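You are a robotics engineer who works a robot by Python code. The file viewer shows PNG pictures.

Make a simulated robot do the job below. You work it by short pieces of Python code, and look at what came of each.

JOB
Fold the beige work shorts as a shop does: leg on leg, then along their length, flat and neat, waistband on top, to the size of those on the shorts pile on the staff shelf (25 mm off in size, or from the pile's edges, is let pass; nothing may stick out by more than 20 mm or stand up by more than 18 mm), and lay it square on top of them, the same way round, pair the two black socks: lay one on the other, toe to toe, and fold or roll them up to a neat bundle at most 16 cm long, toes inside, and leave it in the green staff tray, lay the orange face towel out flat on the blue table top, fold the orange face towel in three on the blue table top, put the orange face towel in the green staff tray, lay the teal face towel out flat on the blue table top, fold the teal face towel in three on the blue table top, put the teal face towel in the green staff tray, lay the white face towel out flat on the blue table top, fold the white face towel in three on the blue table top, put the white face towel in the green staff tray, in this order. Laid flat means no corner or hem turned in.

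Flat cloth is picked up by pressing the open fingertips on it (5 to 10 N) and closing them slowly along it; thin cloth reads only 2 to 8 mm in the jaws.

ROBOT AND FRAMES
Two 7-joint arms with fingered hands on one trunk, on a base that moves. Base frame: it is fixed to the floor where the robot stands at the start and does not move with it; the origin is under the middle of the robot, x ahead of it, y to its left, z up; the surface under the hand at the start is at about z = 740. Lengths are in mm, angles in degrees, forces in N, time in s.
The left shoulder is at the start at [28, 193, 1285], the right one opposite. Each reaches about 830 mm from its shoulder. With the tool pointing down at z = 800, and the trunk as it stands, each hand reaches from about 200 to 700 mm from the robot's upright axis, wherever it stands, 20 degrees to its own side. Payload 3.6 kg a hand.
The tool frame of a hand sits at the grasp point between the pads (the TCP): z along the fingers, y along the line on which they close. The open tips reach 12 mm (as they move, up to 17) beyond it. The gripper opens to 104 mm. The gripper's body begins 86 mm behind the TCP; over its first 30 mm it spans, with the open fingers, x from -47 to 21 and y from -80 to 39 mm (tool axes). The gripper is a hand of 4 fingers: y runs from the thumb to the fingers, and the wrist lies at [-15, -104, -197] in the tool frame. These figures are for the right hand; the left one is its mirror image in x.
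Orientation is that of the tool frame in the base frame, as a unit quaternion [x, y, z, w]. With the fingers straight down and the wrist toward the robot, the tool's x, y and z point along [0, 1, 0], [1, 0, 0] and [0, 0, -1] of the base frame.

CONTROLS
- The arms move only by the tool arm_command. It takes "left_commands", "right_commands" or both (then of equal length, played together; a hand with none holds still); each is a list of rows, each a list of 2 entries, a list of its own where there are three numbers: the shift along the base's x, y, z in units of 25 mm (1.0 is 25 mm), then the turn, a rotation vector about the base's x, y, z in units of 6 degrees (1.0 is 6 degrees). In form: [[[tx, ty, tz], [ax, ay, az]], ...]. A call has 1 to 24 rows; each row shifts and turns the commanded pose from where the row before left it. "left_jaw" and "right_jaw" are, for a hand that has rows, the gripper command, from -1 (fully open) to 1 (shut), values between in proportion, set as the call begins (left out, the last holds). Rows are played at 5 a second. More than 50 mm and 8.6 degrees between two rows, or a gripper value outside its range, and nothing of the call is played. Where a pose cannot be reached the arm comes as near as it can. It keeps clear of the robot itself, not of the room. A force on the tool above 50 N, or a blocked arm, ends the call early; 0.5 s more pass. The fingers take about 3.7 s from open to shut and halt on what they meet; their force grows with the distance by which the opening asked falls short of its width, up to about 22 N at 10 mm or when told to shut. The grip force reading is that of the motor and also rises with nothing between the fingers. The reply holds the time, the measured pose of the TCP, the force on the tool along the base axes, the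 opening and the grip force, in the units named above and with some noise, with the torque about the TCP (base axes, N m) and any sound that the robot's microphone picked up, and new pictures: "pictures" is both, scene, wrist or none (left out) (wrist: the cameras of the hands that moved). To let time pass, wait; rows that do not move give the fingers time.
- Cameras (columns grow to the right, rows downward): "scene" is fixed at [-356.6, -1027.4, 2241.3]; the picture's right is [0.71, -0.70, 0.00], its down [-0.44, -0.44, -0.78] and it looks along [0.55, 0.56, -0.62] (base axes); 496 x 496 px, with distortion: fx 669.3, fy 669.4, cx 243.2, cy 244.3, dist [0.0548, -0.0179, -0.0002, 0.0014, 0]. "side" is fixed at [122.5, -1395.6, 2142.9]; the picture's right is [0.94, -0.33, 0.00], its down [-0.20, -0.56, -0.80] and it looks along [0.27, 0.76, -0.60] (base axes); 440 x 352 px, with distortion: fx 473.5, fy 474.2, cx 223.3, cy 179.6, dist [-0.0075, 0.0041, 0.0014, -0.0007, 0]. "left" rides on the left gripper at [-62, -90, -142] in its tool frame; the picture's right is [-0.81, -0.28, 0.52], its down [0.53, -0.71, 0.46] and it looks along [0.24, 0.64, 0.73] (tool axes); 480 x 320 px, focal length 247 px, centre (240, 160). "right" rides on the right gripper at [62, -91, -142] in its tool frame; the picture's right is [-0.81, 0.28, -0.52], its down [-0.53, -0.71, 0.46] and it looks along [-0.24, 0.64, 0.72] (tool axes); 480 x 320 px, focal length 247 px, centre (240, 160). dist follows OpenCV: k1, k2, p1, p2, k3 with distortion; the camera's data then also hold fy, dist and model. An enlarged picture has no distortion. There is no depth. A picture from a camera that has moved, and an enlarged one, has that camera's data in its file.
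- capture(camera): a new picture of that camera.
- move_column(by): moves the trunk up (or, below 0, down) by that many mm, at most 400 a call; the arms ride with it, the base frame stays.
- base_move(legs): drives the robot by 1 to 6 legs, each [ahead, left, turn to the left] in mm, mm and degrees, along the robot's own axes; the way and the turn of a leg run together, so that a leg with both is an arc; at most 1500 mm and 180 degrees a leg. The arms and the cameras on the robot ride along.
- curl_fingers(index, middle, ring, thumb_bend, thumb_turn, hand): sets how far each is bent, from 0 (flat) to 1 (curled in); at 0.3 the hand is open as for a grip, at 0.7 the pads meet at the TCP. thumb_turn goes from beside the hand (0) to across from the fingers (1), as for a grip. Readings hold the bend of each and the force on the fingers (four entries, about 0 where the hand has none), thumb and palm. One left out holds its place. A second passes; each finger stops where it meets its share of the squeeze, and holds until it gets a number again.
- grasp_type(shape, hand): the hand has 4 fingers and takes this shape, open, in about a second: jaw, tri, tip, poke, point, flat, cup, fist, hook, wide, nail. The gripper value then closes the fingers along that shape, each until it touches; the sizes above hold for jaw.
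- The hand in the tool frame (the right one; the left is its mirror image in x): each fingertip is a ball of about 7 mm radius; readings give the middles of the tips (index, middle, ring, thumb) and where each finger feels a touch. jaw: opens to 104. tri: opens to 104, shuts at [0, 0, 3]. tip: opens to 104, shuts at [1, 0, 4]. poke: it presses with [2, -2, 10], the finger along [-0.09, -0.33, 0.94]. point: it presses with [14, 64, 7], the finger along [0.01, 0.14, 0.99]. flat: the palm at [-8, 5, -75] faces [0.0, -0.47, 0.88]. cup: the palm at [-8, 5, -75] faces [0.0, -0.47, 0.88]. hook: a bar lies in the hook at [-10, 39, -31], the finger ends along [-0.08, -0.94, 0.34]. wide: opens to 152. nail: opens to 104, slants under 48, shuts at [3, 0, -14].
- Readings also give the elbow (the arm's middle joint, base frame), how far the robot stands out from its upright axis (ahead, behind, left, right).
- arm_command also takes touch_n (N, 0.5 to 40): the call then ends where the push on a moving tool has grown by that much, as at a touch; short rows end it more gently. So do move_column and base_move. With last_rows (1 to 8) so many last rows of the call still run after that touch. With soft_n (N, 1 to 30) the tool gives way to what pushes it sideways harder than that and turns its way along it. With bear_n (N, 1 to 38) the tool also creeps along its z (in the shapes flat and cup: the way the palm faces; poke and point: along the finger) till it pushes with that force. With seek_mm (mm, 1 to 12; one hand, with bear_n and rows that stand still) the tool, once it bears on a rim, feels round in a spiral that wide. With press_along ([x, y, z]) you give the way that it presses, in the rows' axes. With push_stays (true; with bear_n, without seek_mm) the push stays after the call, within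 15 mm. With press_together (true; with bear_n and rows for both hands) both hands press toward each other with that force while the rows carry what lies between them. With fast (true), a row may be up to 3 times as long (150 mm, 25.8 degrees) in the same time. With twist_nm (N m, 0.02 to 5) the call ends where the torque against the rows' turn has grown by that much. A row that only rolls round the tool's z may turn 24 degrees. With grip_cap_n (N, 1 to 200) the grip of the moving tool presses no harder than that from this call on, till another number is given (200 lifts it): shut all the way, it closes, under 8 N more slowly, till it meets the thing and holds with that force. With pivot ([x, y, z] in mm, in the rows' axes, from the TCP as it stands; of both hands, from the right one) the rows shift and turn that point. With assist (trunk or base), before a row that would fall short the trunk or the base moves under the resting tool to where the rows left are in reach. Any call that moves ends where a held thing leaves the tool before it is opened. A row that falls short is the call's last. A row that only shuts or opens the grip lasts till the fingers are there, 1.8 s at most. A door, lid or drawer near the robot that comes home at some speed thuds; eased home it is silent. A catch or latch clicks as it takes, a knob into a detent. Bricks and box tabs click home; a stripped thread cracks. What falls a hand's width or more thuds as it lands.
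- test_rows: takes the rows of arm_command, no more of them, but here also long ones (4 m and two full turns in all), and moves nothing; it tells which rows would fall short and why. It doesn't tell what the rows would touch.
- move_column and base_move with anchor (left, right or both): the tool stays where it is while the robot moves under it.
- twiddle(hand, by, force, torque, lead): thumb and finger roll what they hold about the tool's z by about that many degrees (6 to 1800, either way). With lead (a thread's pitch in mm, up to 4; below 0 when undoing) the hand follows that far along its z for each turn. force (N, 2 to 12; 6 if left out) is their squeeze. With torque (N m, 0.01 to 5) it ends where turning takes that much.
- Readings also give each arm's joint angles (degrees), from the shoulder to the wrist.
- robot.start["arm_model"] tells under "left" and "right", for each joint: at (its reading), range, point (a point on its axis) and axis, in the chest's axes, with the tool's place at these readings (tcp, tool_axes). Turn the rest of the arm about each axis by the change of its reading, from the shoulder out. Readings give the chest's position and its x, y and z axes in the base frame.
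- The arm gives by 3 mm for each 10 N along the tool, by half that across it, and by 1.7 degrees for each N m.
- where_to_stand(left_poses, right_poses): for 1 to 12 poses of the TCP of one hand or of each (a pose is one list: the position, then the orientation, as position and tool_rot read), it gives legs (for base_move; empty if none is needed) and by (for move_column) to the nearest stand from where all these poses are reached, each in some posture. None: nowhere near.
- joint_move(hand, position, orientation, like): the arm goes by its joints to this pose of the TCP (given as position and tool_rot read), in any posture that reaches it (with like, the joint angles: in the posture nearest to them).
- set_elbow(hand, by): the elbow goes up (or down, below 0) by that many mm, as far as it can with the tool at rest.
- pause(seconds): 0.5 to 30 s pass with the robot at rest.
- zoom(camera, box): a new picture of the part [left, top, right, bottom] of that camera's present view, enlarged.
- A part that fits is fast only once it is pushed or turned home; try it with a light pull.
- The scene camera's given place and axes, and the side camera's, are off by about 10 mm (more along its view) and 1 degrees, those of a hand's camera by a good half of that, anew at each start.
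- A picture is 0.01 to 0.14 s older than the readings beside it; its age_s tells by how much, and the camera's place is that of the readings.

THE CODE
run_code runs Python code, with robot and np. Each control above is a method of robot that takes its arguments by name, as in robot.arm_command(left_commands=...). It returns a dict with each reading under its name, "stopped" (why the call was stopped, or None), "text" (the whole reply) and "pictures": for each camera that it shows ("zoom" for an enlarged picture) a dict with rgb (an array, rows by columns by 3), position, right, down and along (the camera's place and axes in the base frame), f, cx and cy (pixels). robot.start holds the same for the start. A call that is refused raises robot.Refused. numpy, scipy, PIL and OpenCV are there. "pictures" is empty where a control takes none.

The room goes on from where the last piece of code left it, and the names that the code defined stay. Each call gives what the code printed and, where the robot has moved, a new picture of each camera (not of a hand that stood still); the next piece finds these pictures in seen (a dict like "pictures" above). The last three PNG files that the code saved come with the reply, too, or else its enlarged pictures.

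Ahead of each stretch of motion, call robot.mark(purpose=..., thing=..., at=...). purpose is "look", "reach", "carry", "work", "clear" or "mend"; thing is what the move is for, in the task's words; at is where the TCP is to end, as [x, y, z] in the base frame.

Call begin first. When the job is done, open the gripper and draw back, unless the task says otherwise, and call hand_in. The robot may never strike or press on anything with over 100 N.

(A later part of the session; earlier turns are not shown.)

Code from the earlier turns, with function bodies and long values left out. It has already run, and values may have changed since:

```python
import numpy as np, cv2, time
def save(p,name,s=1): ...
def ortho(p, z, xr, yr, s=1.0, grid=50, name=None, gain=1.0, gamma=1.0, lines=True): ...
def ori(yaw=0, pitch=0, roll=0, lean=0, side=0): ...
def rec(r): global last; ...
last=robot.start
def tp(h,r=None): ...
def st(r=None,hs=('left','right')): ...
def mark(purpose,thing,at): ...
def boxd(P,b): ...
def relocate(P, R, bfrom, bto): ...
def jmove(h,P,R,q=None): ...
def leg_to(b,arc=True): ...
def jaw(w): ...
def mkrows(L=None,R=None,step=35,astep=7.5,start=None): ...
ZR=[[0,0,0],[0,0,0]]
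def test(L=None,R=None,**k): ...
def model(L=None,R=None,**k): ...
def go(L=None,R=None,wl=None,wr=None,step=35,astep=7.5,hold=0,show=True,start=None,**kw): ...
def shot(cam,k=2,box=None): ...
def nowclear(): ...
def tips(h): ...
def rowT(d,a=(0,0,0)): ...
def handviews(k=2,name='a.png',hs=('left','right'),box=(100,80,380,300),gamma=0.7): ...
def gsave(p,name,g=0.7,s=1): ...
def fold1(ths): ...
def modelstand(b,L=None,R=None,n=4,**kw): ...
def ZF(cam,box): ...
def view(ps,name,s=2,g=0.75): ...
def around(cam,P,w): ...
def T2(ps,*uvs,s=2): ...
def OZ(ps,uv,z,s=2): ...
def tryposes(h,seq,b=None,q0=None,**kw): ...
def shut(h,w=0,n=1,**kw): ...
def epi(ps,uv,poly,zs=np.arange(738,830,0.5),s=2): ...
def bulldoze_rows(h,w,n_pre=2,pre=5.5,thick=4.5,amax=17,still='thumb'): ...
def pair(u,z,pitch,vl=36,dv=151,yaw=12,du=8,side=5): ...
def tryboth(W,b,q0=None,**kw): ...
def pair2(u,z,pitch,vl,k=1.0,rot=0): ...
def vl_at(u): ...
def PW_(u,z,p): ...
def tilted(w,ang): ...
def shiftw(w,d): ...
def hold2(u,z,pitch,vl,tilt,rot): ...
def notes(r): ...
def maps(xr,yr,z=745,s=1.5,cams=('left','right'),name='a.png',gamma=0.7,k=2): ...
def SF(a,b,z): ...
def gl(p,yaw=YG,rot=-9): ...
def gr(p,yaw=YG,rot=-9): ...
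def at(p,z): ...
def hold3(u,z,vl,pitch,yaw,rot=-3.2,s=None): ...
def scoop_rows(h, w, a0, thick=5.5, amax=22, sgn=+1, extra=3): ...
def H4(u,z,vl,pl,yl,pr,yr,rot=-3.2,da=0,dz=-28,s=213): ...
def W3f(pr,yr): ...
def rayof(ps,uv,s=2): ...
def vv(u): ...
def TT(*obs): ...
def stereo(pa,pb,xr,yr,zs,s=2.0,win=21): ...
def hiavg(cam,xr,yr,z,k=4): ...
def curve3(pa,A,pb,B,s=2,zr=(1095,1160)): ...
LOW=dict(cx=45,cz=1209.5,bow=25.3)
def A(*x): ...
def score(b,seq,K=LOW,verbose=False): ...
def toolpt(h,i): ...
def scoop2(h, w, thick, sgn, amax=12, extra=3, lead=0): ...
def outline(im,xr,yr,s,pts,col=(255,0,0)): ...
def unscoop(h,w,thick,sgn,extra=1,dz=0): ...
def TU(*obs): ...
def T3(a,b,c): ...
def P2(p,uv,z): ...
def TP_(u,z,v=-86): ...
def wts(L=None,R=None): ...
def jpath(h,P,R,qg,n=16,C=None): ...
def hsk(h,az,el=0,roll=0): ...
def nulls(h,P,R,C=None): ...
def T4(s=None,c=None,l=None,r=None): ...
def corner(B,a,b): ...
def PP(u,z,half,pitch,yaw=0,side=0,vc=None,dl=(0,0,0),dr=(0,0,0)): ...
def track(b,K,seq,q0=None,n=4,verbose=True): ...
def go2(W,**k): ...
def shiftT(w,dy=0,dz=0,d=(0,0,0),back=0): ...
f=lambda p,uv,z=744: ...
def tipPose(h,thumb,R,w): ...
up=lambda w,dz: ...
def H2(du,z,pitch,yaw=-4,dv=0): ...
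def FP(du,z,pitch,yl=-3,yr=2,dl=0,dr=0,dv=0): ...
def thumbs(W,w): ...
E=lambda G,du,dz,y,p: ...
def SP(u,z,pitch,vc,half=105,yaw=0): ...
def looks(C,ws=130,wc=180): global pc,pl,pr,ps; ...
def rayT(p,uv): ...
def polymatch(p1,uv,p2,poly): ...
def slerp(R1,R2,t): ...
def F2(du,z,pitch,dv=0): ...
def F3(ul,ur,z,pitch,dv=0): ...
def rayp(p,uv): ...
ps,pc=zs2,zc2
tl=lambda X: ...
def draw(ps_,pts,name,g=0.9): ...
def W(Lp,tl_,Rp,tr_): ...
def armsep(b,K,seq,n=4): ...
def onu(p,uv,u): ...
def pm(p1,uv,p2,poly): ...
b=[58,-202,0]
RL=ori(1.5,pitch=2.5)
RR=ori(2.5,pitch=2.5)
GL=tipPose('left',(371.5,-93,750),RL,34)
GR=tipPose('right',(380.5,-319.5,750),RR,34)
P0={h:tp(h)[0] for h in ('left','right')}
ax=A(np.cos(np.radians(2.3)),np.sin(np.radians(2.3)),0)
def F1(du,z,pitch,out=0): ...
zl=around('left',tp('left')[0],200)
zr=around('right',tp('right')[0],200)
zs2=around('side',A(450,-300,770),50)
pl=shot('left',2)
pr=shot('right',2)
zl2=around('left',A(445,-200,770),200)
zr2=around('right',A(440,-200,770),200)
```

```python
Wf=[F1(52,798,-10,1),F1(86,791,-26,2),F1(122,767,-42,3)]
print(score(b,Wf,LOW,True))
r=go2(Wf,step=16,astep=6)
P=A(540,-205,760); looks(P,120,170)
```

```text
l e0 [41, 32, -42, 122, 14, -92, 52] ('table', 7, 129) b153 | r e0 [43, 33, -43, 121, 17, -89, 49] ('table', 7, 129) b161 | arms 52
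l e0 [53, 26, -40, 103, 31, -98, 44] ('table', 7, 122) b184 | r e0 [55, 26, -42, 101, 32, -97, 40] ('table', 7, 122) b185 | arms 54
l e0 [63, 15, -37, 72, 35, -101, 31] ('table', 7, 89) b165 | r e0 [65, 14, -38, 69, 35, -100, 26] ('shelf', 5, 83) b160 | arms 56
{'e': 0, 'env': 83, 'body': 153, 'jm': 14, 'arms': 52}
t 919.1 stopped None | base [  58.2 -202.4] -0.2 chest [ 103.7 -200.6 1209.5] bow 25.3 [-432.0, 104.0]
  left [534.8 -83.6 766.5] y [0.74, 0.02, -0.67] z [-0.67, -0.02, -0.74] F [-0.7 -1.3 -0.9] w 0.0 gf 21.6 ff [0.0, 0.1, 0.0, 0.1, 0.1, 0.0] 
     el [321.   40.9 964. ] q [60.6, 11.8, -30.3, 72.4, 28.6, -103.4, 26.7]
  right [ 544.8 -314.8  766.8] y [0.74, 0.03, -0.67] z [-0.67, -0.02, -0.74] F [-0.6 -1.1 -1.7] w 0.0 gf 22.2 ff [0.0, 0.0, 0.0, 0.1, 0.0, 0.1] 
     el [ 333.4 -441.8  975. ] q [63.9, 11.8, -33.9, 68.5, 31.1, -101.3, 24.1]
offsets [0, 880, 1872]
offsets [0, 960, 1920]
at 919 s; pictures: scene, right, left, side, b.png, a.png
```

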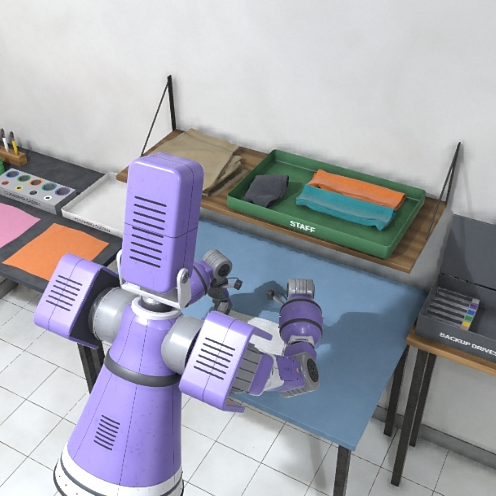

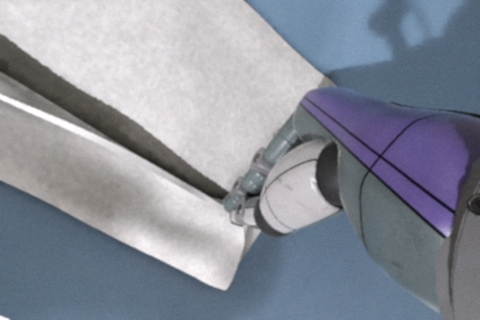

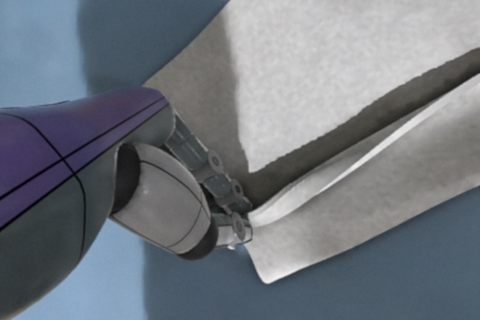

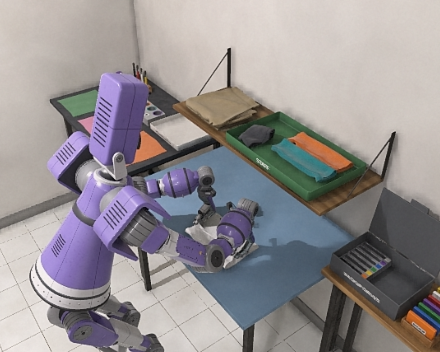

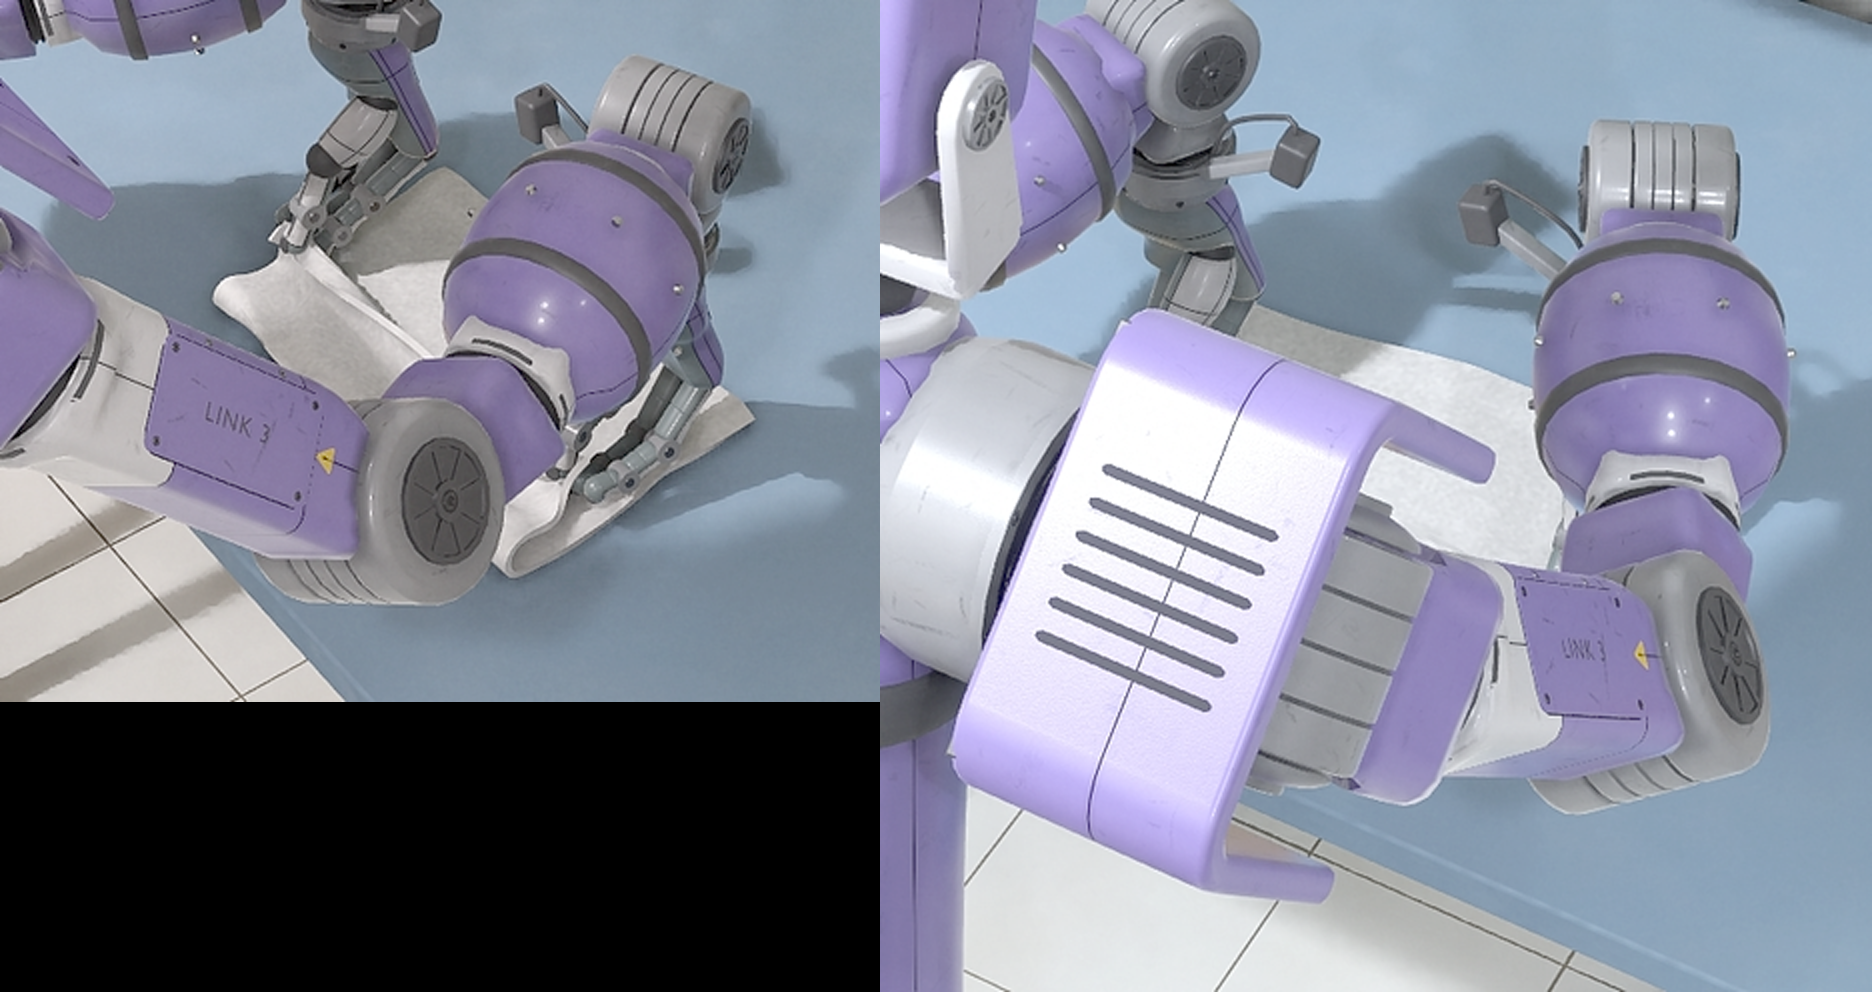

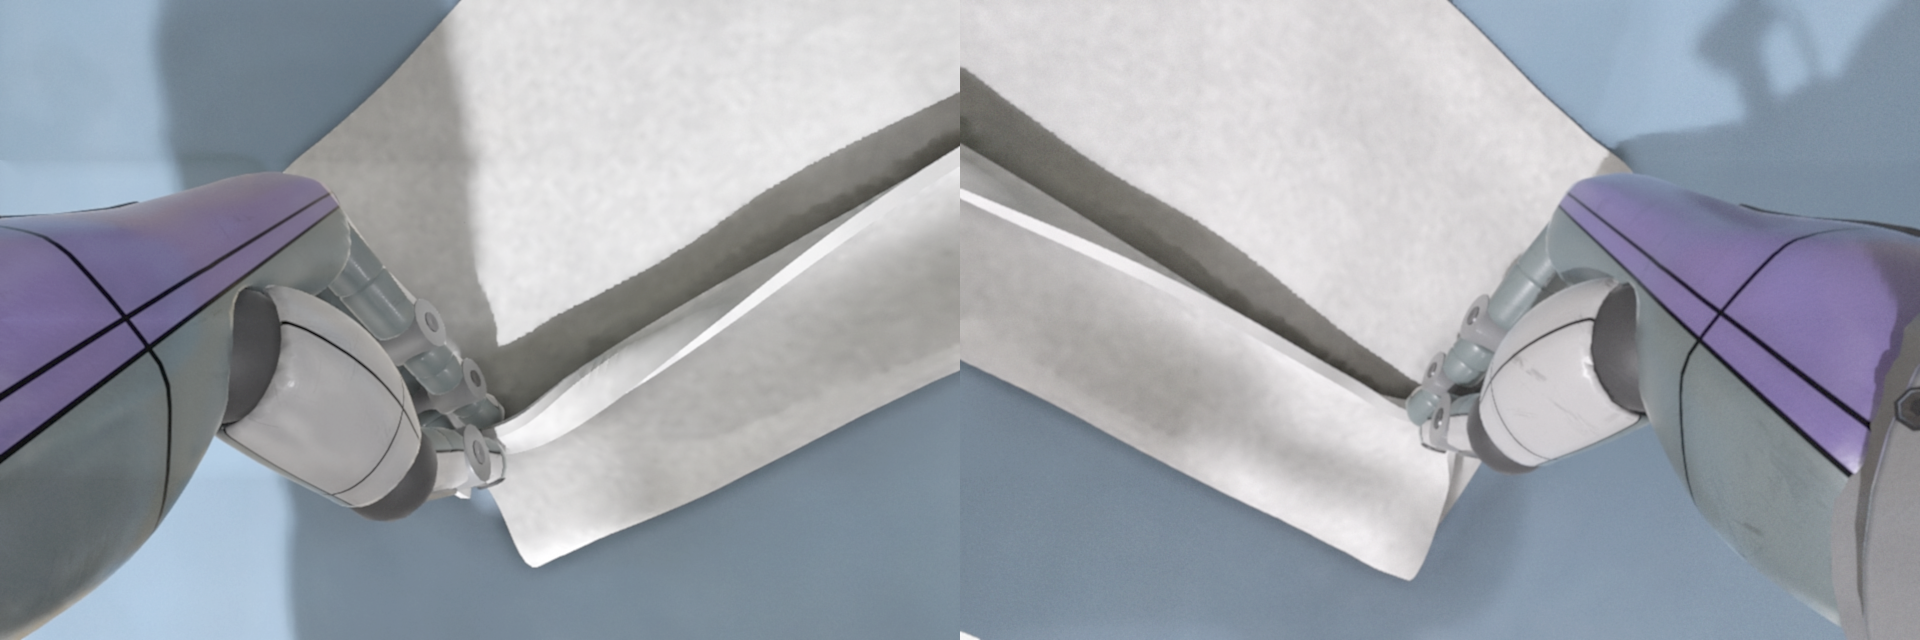

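```python
print('L crease',[f(pl,uv,750).tolist()[:2] for uv in [(533,567),(700,497),(900,400)]])
print('R crease',[f(pr,uv,750).tolist()[:2] for uv in [(450,580),(240,480),(20,375)]])
print('side',P2(ps,(215,297),752),P2(ps,(510,577),746),P2(ps,(754,420),744),P2(ps,(447,166),744))
print(np.round(tips('left')),np.round(tips('right')))
```

```text
L crease [[470.8, -68.0], [469.4, -136.8], [472.0, -207.1]]
R crease [[473.8, -349.7], [469.0, -258.1], [465.1, -181.4]]
side [467. -77. 752.] [ 477. -351.  746.] [ 660. -338.  744.] [650. -56. 744.]
[[532. -90. 765.]
 [530. -73. 765.]
 [533. -56. 765.]
 [522. -85. 775.]] [[ 542. -309.  765.]
 [ 547. -327.  760.]
 [ 545. -343.  767.]
 [ 539. -318.  768.]]
at 919 s; pictures: none, as the robot has not moved
```

```python
W0=F1(127,766,-42,3)
W1=shiftT(W0,dy=-10)
mark('clear','white face towel',(590,-84,790))
r=go2([W0],step=6,show=False)
r=go2([W1],wl=24,wr=24,step=3.5,hold=1,show=False)
W2=shiftT(W1,back=-38,d=(0,0,-2))
W3=((A(600,-82,792),ori(2,pitch=-20)),(A(610,-316,792),ori(2,pitch=-20)))
r=go2([W2,W3],wl=34,wr=34,step=[10,16],astep=6)
P=A(560,-205,750); looks(P,120,170)
```

```text
t 924.1 stopped None | base [  58.2 -202.4] -0.2 chest [ 103.6 -200.9 1208.9] bow 25.3 [-432.0, 104.0]
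  left [599.2 -82.2 792.8] y [0.94, 0.03, -0.34] z [-0.34, -0.01, -0.94] F [-0.4 -0.1 -0.9] w 35.0 gf 0.1 ff [0.0, 0.1, 0.0, 0.1, 0.1, 0.0] 
     el [319.8  74.8 973. ] q [62.0, 18.7, -37.8, 83.3, 25.6, -89.1, 34.3]
  right [ 609.6 -315.9  791.9] y [0.94, 0.03, -0.35] z [-0.35, -0.01, -0.94] F [-0.5 -0.9 -1.4] w 34.8 gf 0.0 ff [0.0, 0.1, 0.0, 0.0, 0.1, 0.0] 
     el [ 329.7 -471.   979. ] q [64.1, 17.7, -38.4, 79.3, 27.5, -87.0, 29.9]
offsets [0, 880, 1872]
offsets [0, 960, 1920]
at 924 s; pictures: scene, right, left, side, b.png, a.png
```

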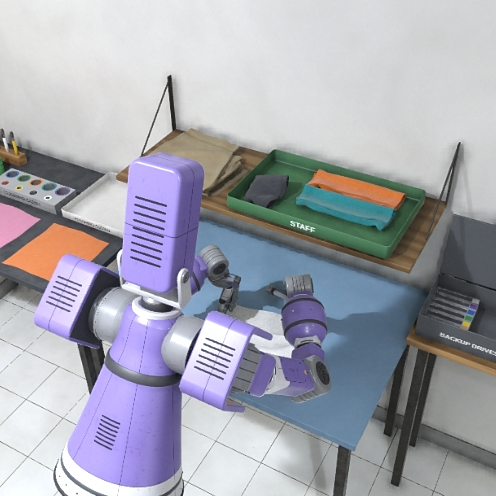

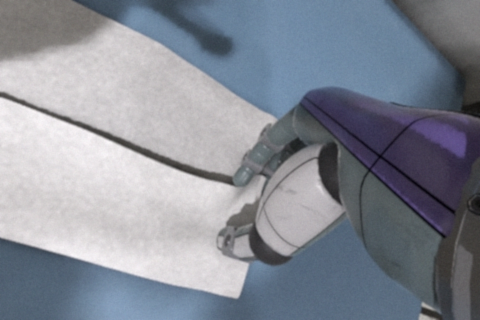

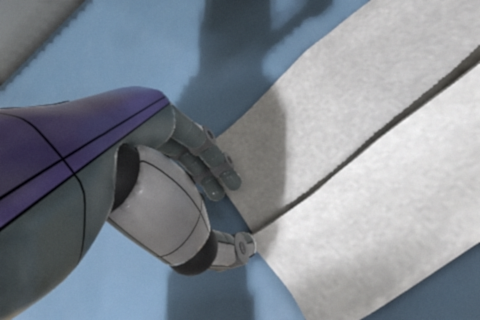

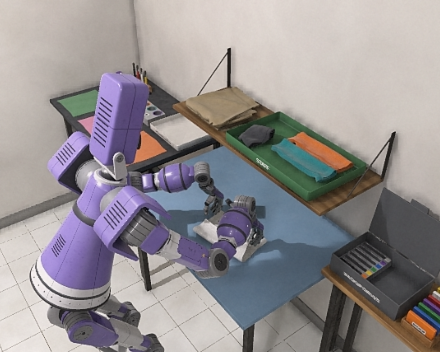

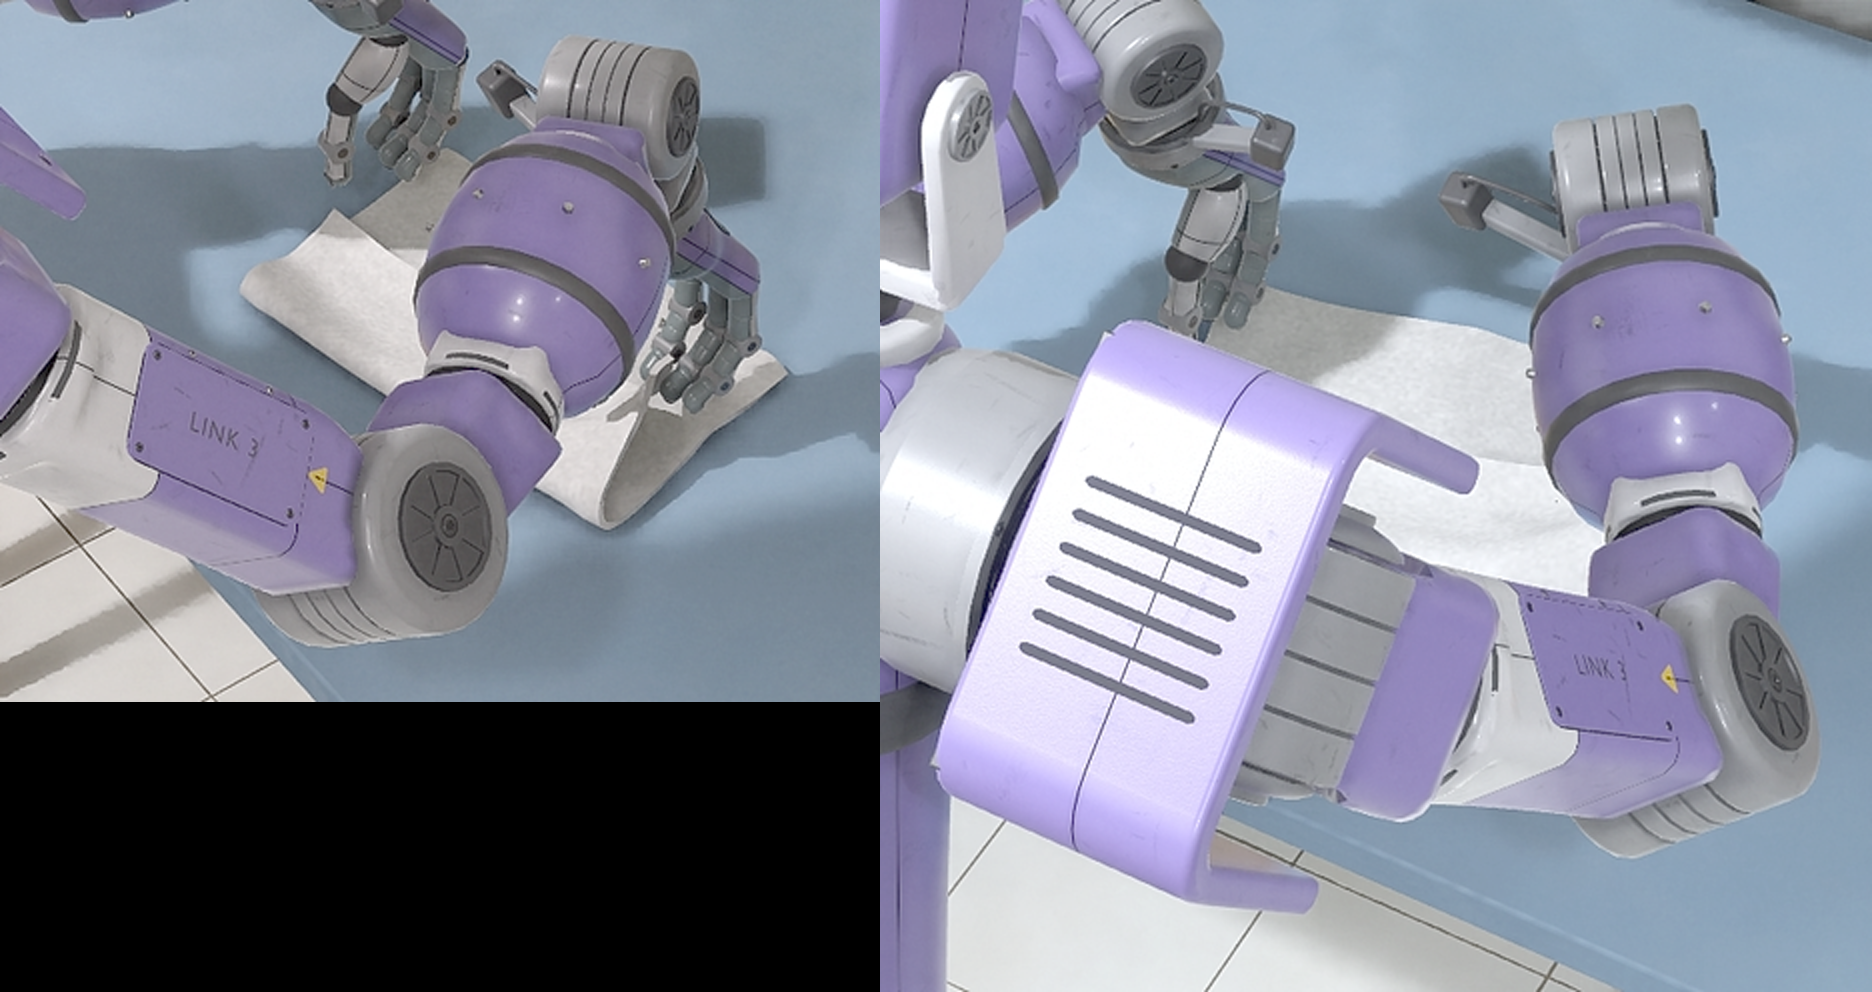

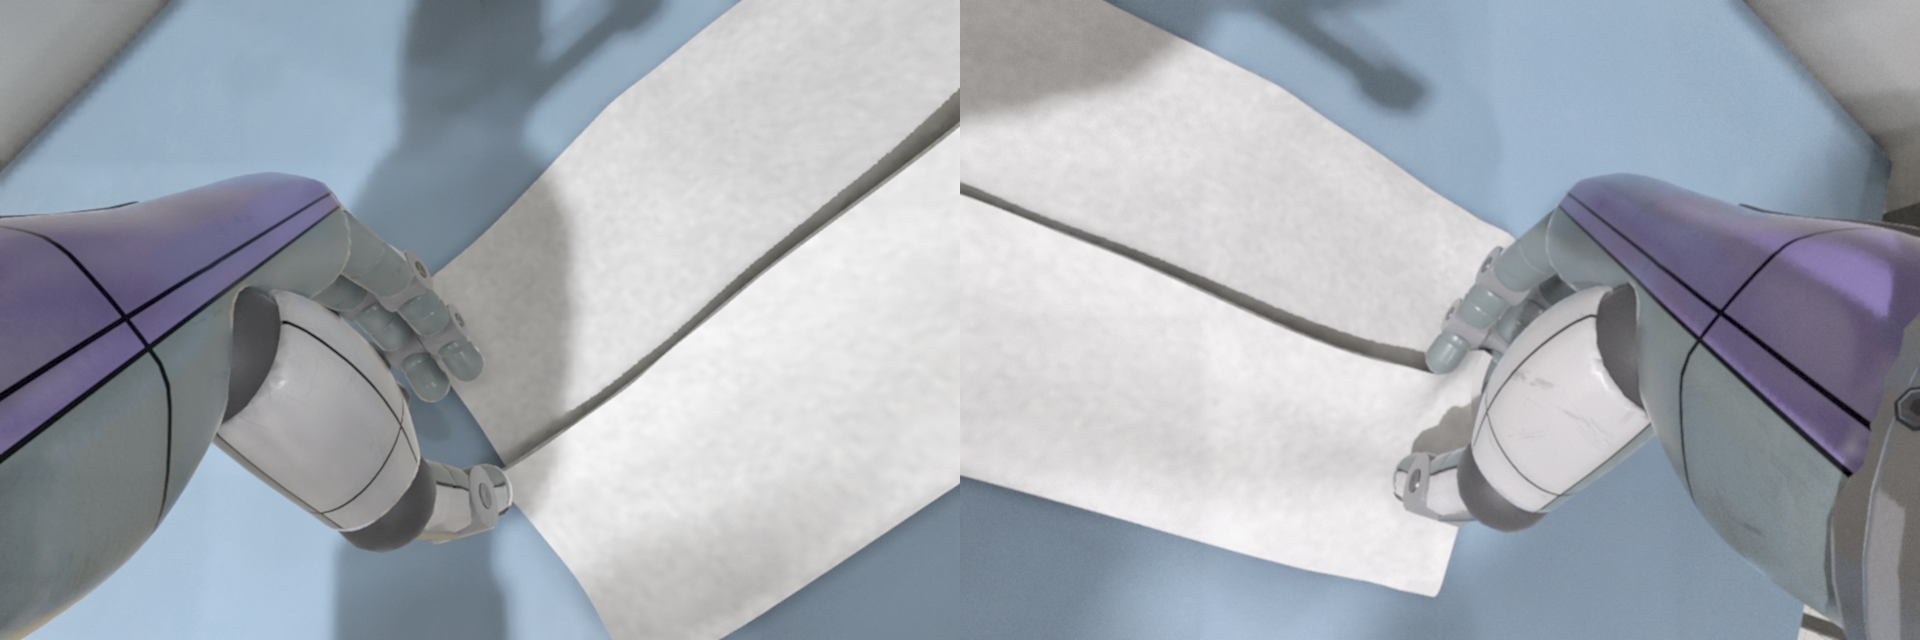

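```python
Q=A(615,-325,780)
zs2=around('side',Q,36); zr=around('right',Q,130); view([zs2,zr],'a.png',2,0.8)
print('R crease',[f(pr,uv,750).tolist()[:2] for uv in [(478,595),(300,552),(100,502)]],'hem',[f(pr,uv,750).tolist()[:2] for uv in [(20,198),(200,272),(340,333),(440,368)]])
print('L crease',[f(pl,uv,750).tolist()[:2] for uv in [(730,633),(850,557),(950,492)]],'hem',[f(pl,uv,749).tolist()[:2] for uv in [(510,468),(620,388),(750,283),(950,135)]])
print(np.round(tips('right')))
```

```text
offsets [0, 880, 1840]
R crease [[550.3, -364.1], [534.5, -291.0], [520.8, -225.6]] hem [[589.7, -144.9], [601.0, -202.8], [610.4, -257.7], [621.4, -301.1]]
L crease [[504.2, -120.3], [512.5, -165.7], [519.3, -200.3]] hem [[584.4, -72.1], [592.7, -128.5], [604.9, -189.8], [617.0, -268.4]]
[[ 631. -309.  780.]
 [ 630. -326.  781.]
 [ 634. -344.  784.]
 [ 585. -317.  798.]]
at 924 s; pictures: a.png
```

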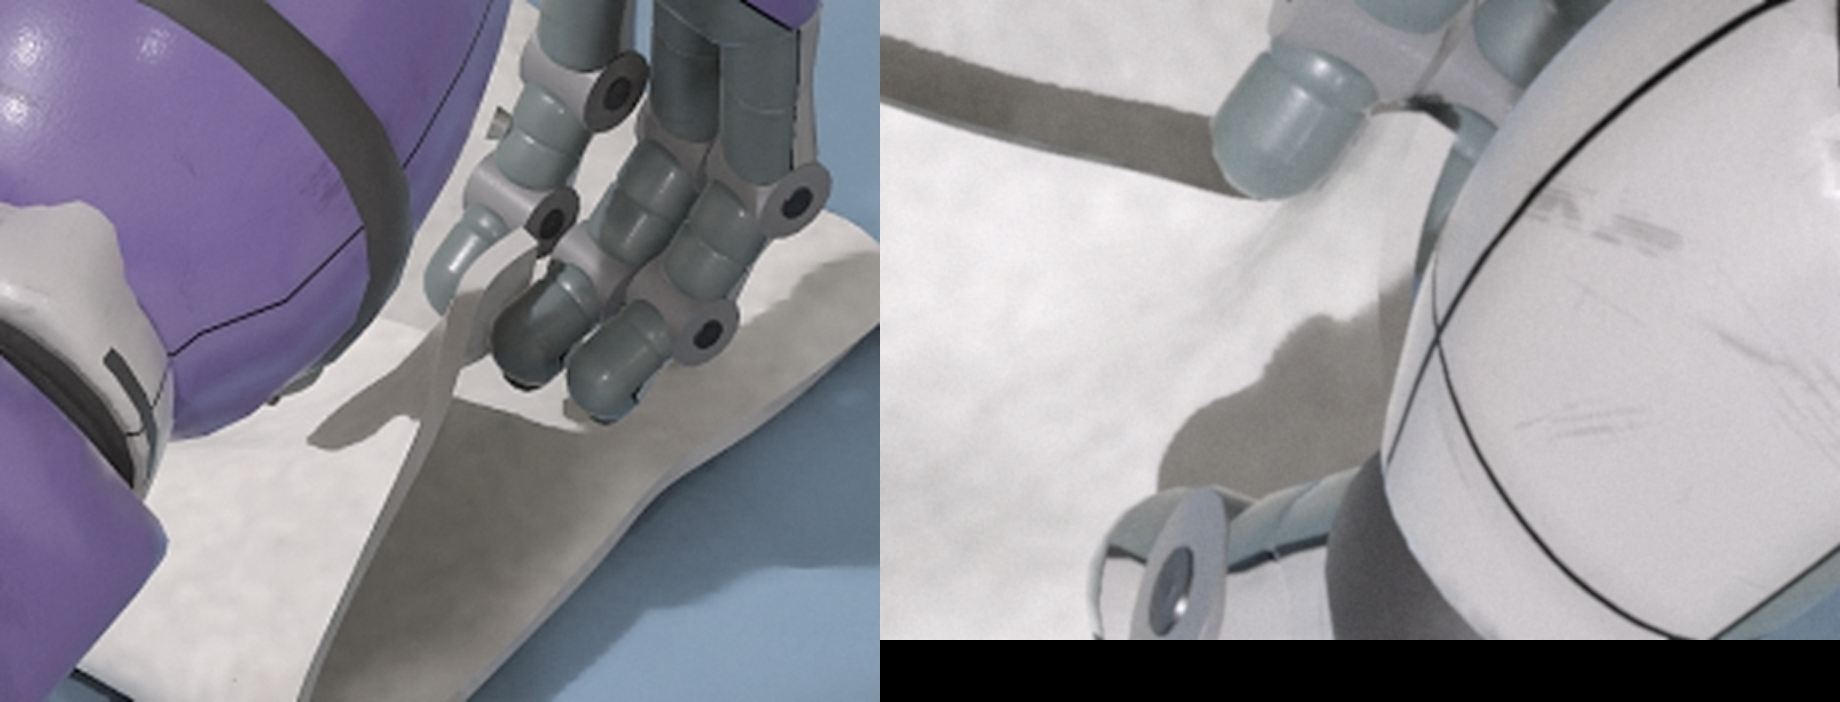

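```python
print('L far',[f(pl,uv).tolist()[:2] for uv in [(437,272),(520,195),(610,103),(740,2)]])
print('R far',[f(pr,uv).tolist()[:2] for uv in [(150,2),(320,88),(450,175),(545,230)]])
print('side far R',P2(ps,(787,372),744),'crease R',P2(ps,(607,528),746),'crease L',P2(ps,(240,287),750),'hem L',P2(ps,(333,209),750),'far L',P2(ps,(452,150),744),'side R',P2(ps,(700,440),744))
save(np.hstack([ortho(ps,746,(440,740),(-400,-20),2,50),ortho(pl,746,(440,740),(-290,-20),2,50),ortho(pr,746,(440,740),(-400,-150),2,50)]),'a.png')
print(last['right_fingers'] if 'right_fingers' in last else [k for k in last if k.startswith('right')])
```

```text
L far [[685.0, -77.4], [695.2, -131.8], [709.3, -187.9], [714.1, -253.3]]
R far [[682.8, -120.5], [699.8, -188.7], [705.8, -257.6], [715.1, -313.3]]
side far R [ 714. -329.  744.] crease R [ 554. -364.  746.] crease L [498. -87. 750.] hem L [581. -63. 750.] far L [676. -57. 744.] side R [ 639. -341.  744.]
['right_position', 'right_tool_rot', 'right_force', 'right_ft_torque', 'right_grip_width', 'right_grip_force', 'right_shape', 'right_bend', 'right_finger forces', 'right_fingertips', 'right_joint angles', 'right_elbow', "right joints allow a turn about the tool's z of"]
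at 924 s; pictures: a.png
```

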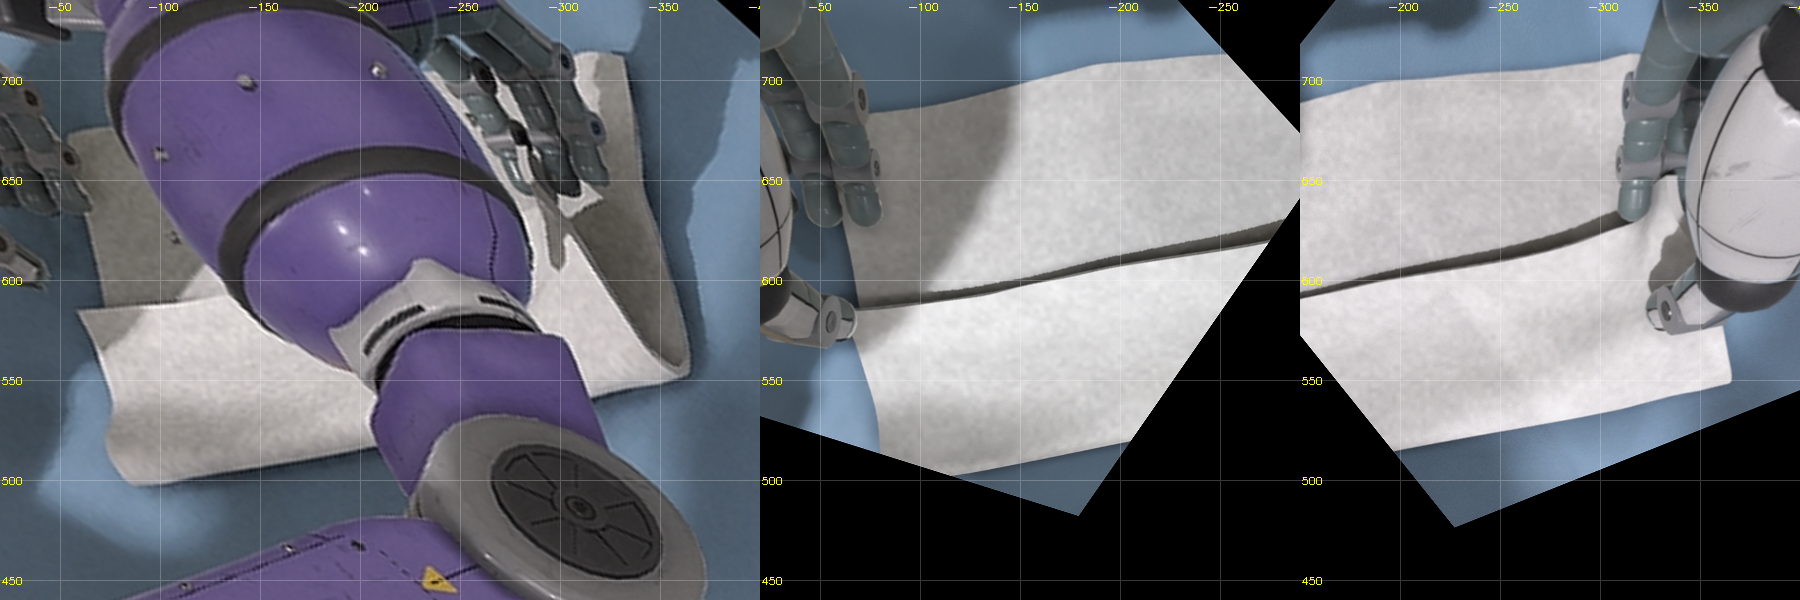

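```python
print(last['right_bend'])
Rr=ori(8,pitch=-10)
Tgt=A(612,-326,767)-Rr.apply([6,24.5,3.3])
mark('mend','white face towel',Tgt)
r=go(R=[(A(598,-324,790),ori(5,pitch=-16)),(Tgt,Rr)],step=9,astep=4)
r=rec(robot.curl_fingers(hand='right',middle=0.33,ring=0.33)); print(last['right_bend'],np.round(tips('right')))
Q=A(605,-335,765)
zs2=around('side',Q,45); zr=around('right',Q,200); view([zs2,zr],'a.png',2,0.8)
```

```text
[0.58, 0.57, 0.57, 0.57, 1.0]
t 925.6 stopped None | base [  58.2 -202.4] -0.2 chest [ 103.7 -200.8 1208.9] bow 25.3 [-432.0, 104.0]
  right [ 589.6 -335.7  775. ] y [0.98, 0.14, -0.17] z [-0.17, -0.02, -0.99] F [ 0.  -0.9 -0.7] w 35.5 gf 0.0 ff [0.0, 0.0, 0.1, 0.0, 0.0, 0.1] 
     el [ 278.9 -514.   958. ] q [53.7, 25.9, -37.8, 93.0, 24.7, -76.3, 28.1]
[0.56, 0.33, 0.33, 0.52, 1.0] [[ 613. -326.  765.]
 [ 644. -338.  762.]
 [ 647. -354.  764.]
 [ 565. -339.  776.]]
offsets [0, 880, 1840]
at 927 s; pictures: scene, right, side, a.png
```

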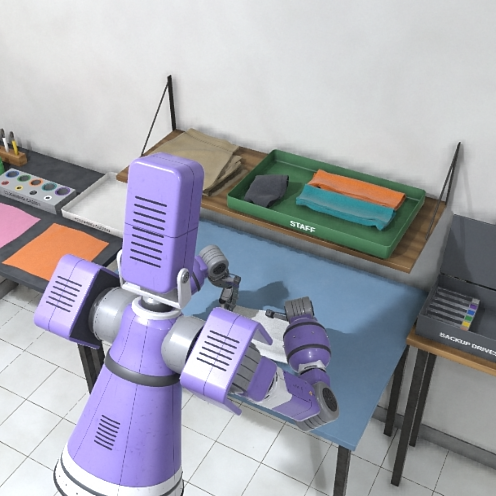

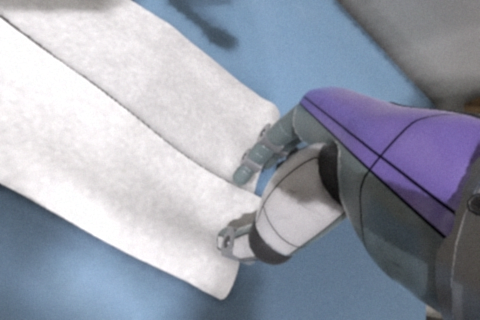

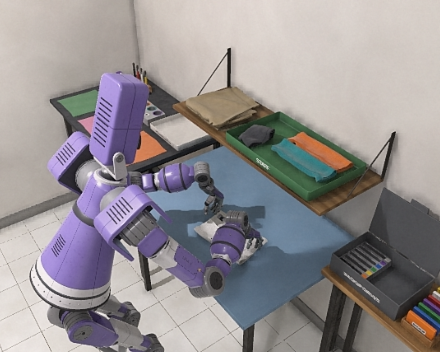

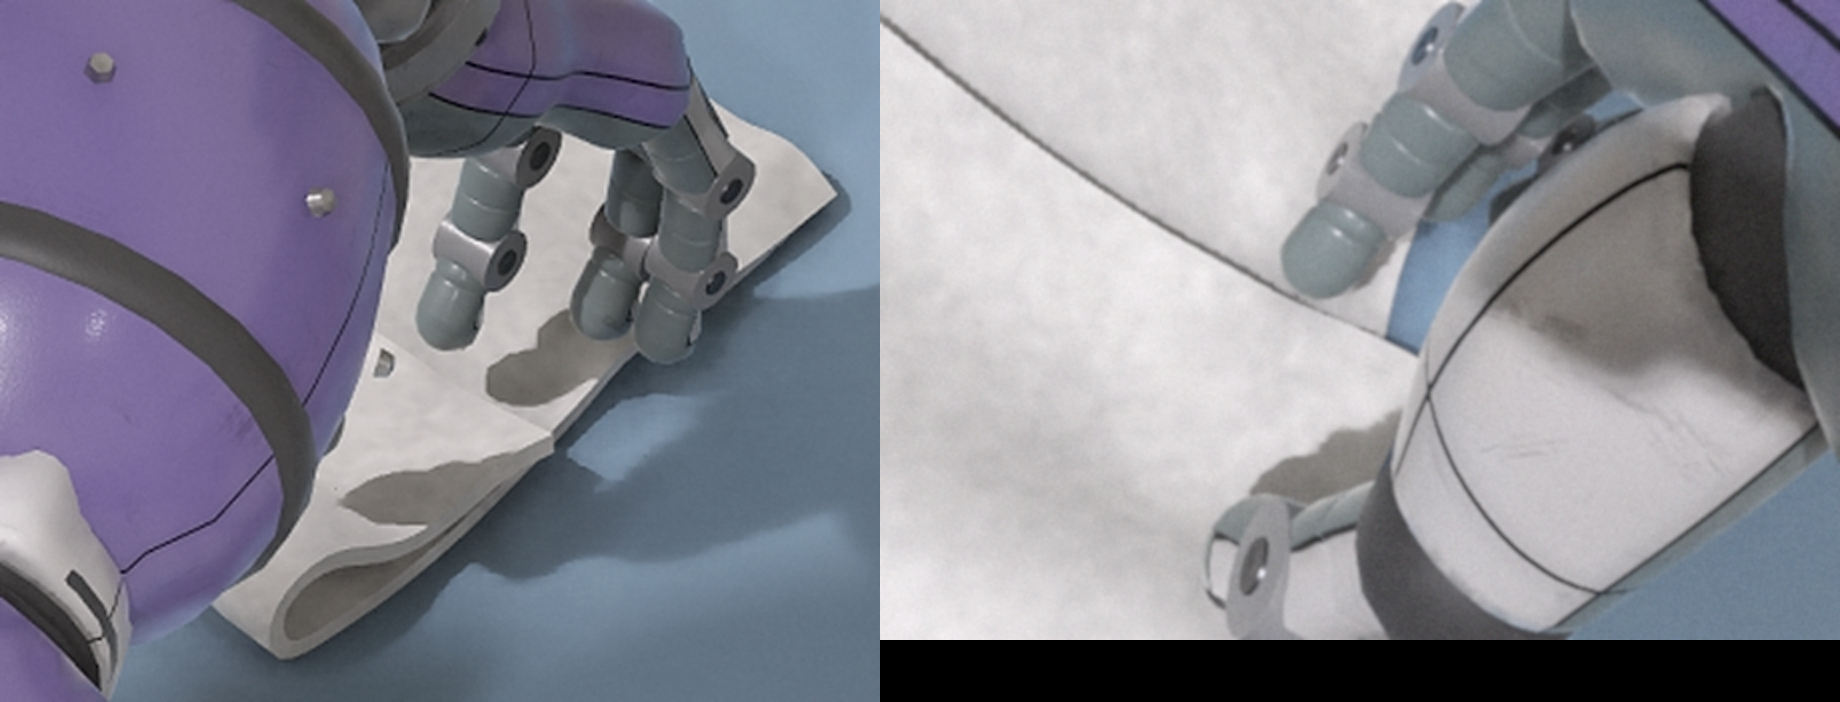

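```python
pl=shot('left',2); pr=shot('right',2); ps=around('side',A(600,-205,750),120)
print('side: hem R',P2(zs2,(553,435),749),'crease R',P2(zs2,(283,657),745),'far R',P2(zs2,(836,193),744))
save(np.hstack([ortho(ps,746,(460,740),(-400,-20),2,50),ortho(pl,746,(460,740),(-290,-20),2,50),ortho(pr,746,(460,740),(-400,-150),2,50)]),'a.png'); view([pl,pr],'b.png',1,0.9)
```

```text
side: hem R [ 617. -353.  749.] crease R [ 536. -365.  745.] far R [ 715. -330.  744.]
offsets [0, 960, 1920]
at 927 s; pictures: a.png, b.png
```

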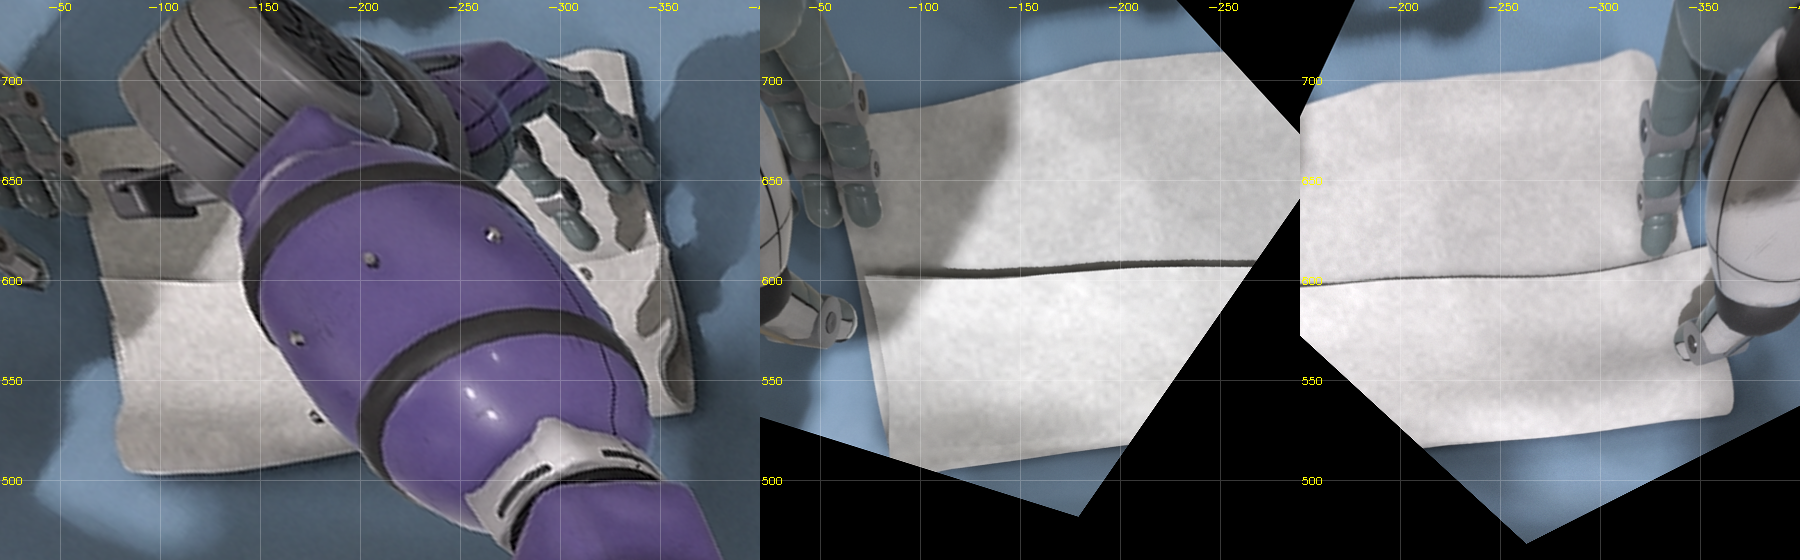

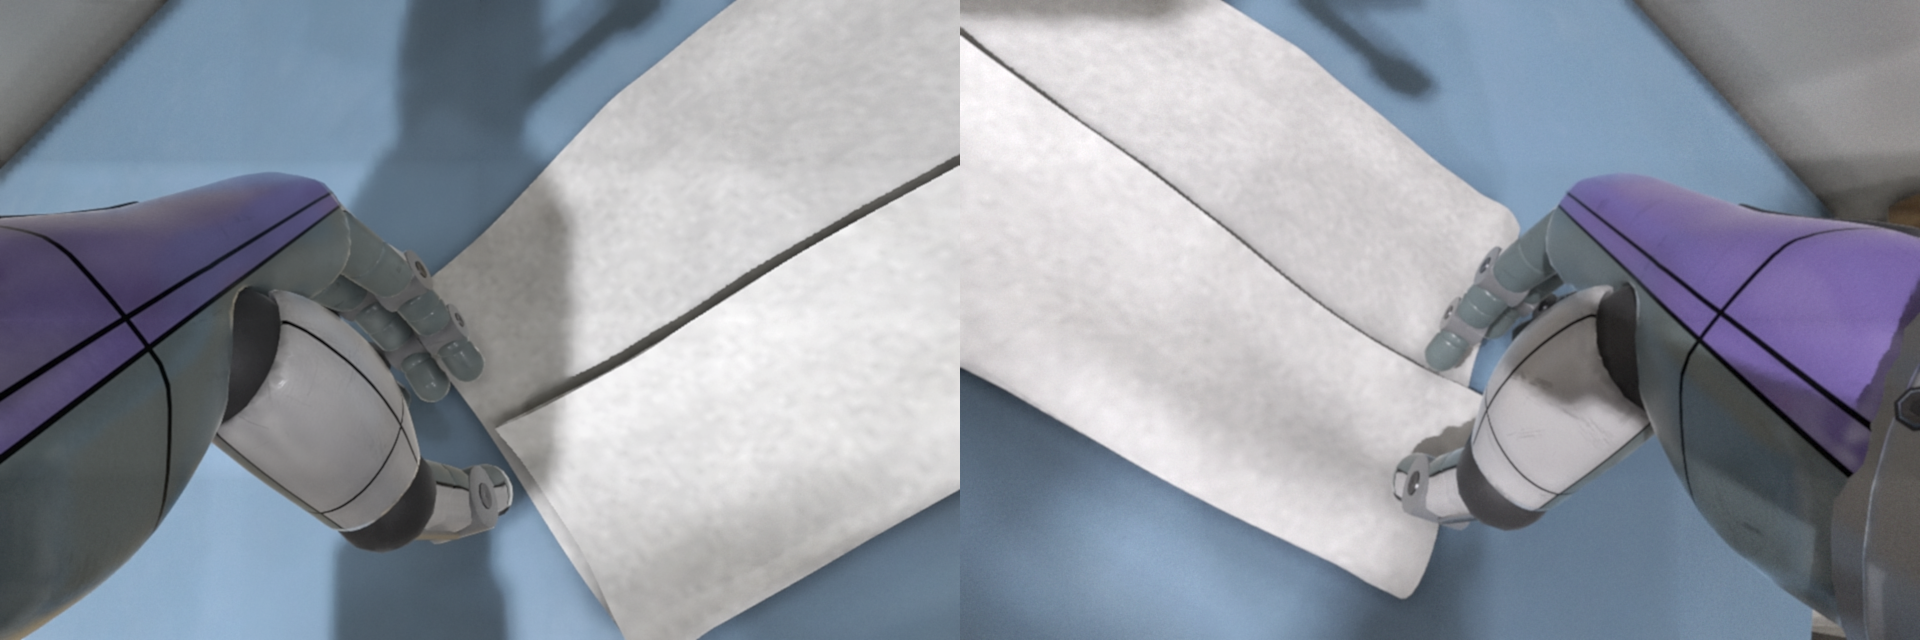

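```python
YW=7; ax=A(np.cos(np.radians(YW)),np.sin(np.radians(YW)),0)
R2=ori(YW,pitch=0.3)
GL=(A(647.5,-85.5,754),R2); GR=(A(679.5,-311,754),R2)
print(score(b,[(GL,GR)],LOW,True))
mark('reach','white face towel',GL[0])
r=go2([((A(620,-83,790),ori(4,pitch=-12)),(A(620,-328,790),ori(8,pitch=-6))),(up(GL,18),up(GR,18)),(up(GL,3),up(GR,3))],wl=34,wr=34,step=[16,18,7],astep=5,show=False)
r=rec(robot.arm_command(left_commands=[ZR]*5,right_commands=[ZR]*5,bear_n=7)); st()
print(np.round(tips('left'),1),np.round(tips('right'),1))
zl=around('left',tp('left')[0],170); zr=around('right',tp('right')[0],170); view([zl,zr],'a.png',2,0.8)
```

```text
l e0 [56, 18, -42, 81, 7, -67, 47] ('table', 7, 81) b175 | r e0 [63, 19, -44, 71, 20, -57, 30] ('table', 7, 81) b169 | arms 52
{'e': 0, 'env': 81, 'body': 169, 'jm': 41, 'arms': 52}
t 930.6 stopped None | base [  58.2 -202.4] -0.2 chest [ 102.3 -200.9 1209. ] bow 25.2 [-432.0, 104.0]
  left [648.8 -86.  754.4] y [0.99, 0.12, 0.01] z [0.01, -0.0, -1.0] F [-0.6  0.9  7.4] w 31.7 gf 0.0 ff [0.0, 0.1, 0.0, 0.0, 0.0, 0.0] 
     el [294.1  65.9 949. ] q [55.6, 17.2, -40.1, 80.8, 5.7, -67.0, 45.6]
  right [ 679.7 -310.4  753.4] y [0.99, 0.12, 0.01] z [0.01, 0.0, -1.0] F [-0.5 -0.8  7.4] w 34.8 gf 0.1 ff [0.0, 0.0, 0.0, 0.0, 0.1, 0.1] 
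     el [ 315.6 -462.5  964.1] q [60.5, 16.1, -38.8, 70.8, 17.2, -57.4, 26.1]
[[673.2 -88.9 751. ]
 [671.9 -71.3 751. ]
 [670.6 -56.  753.4]
 [624.4 -87.9 751. ]] [[ 703.2 -302.6  749.4]
 [ 704.5 -318.1  749.6]
 [ 706.9 -334.9  753. ]
 [ 654.  -313.   749.6]]
offsets [0, 960, 1920]
at 931 s; pictures: scene, right, left, side, a.png
```

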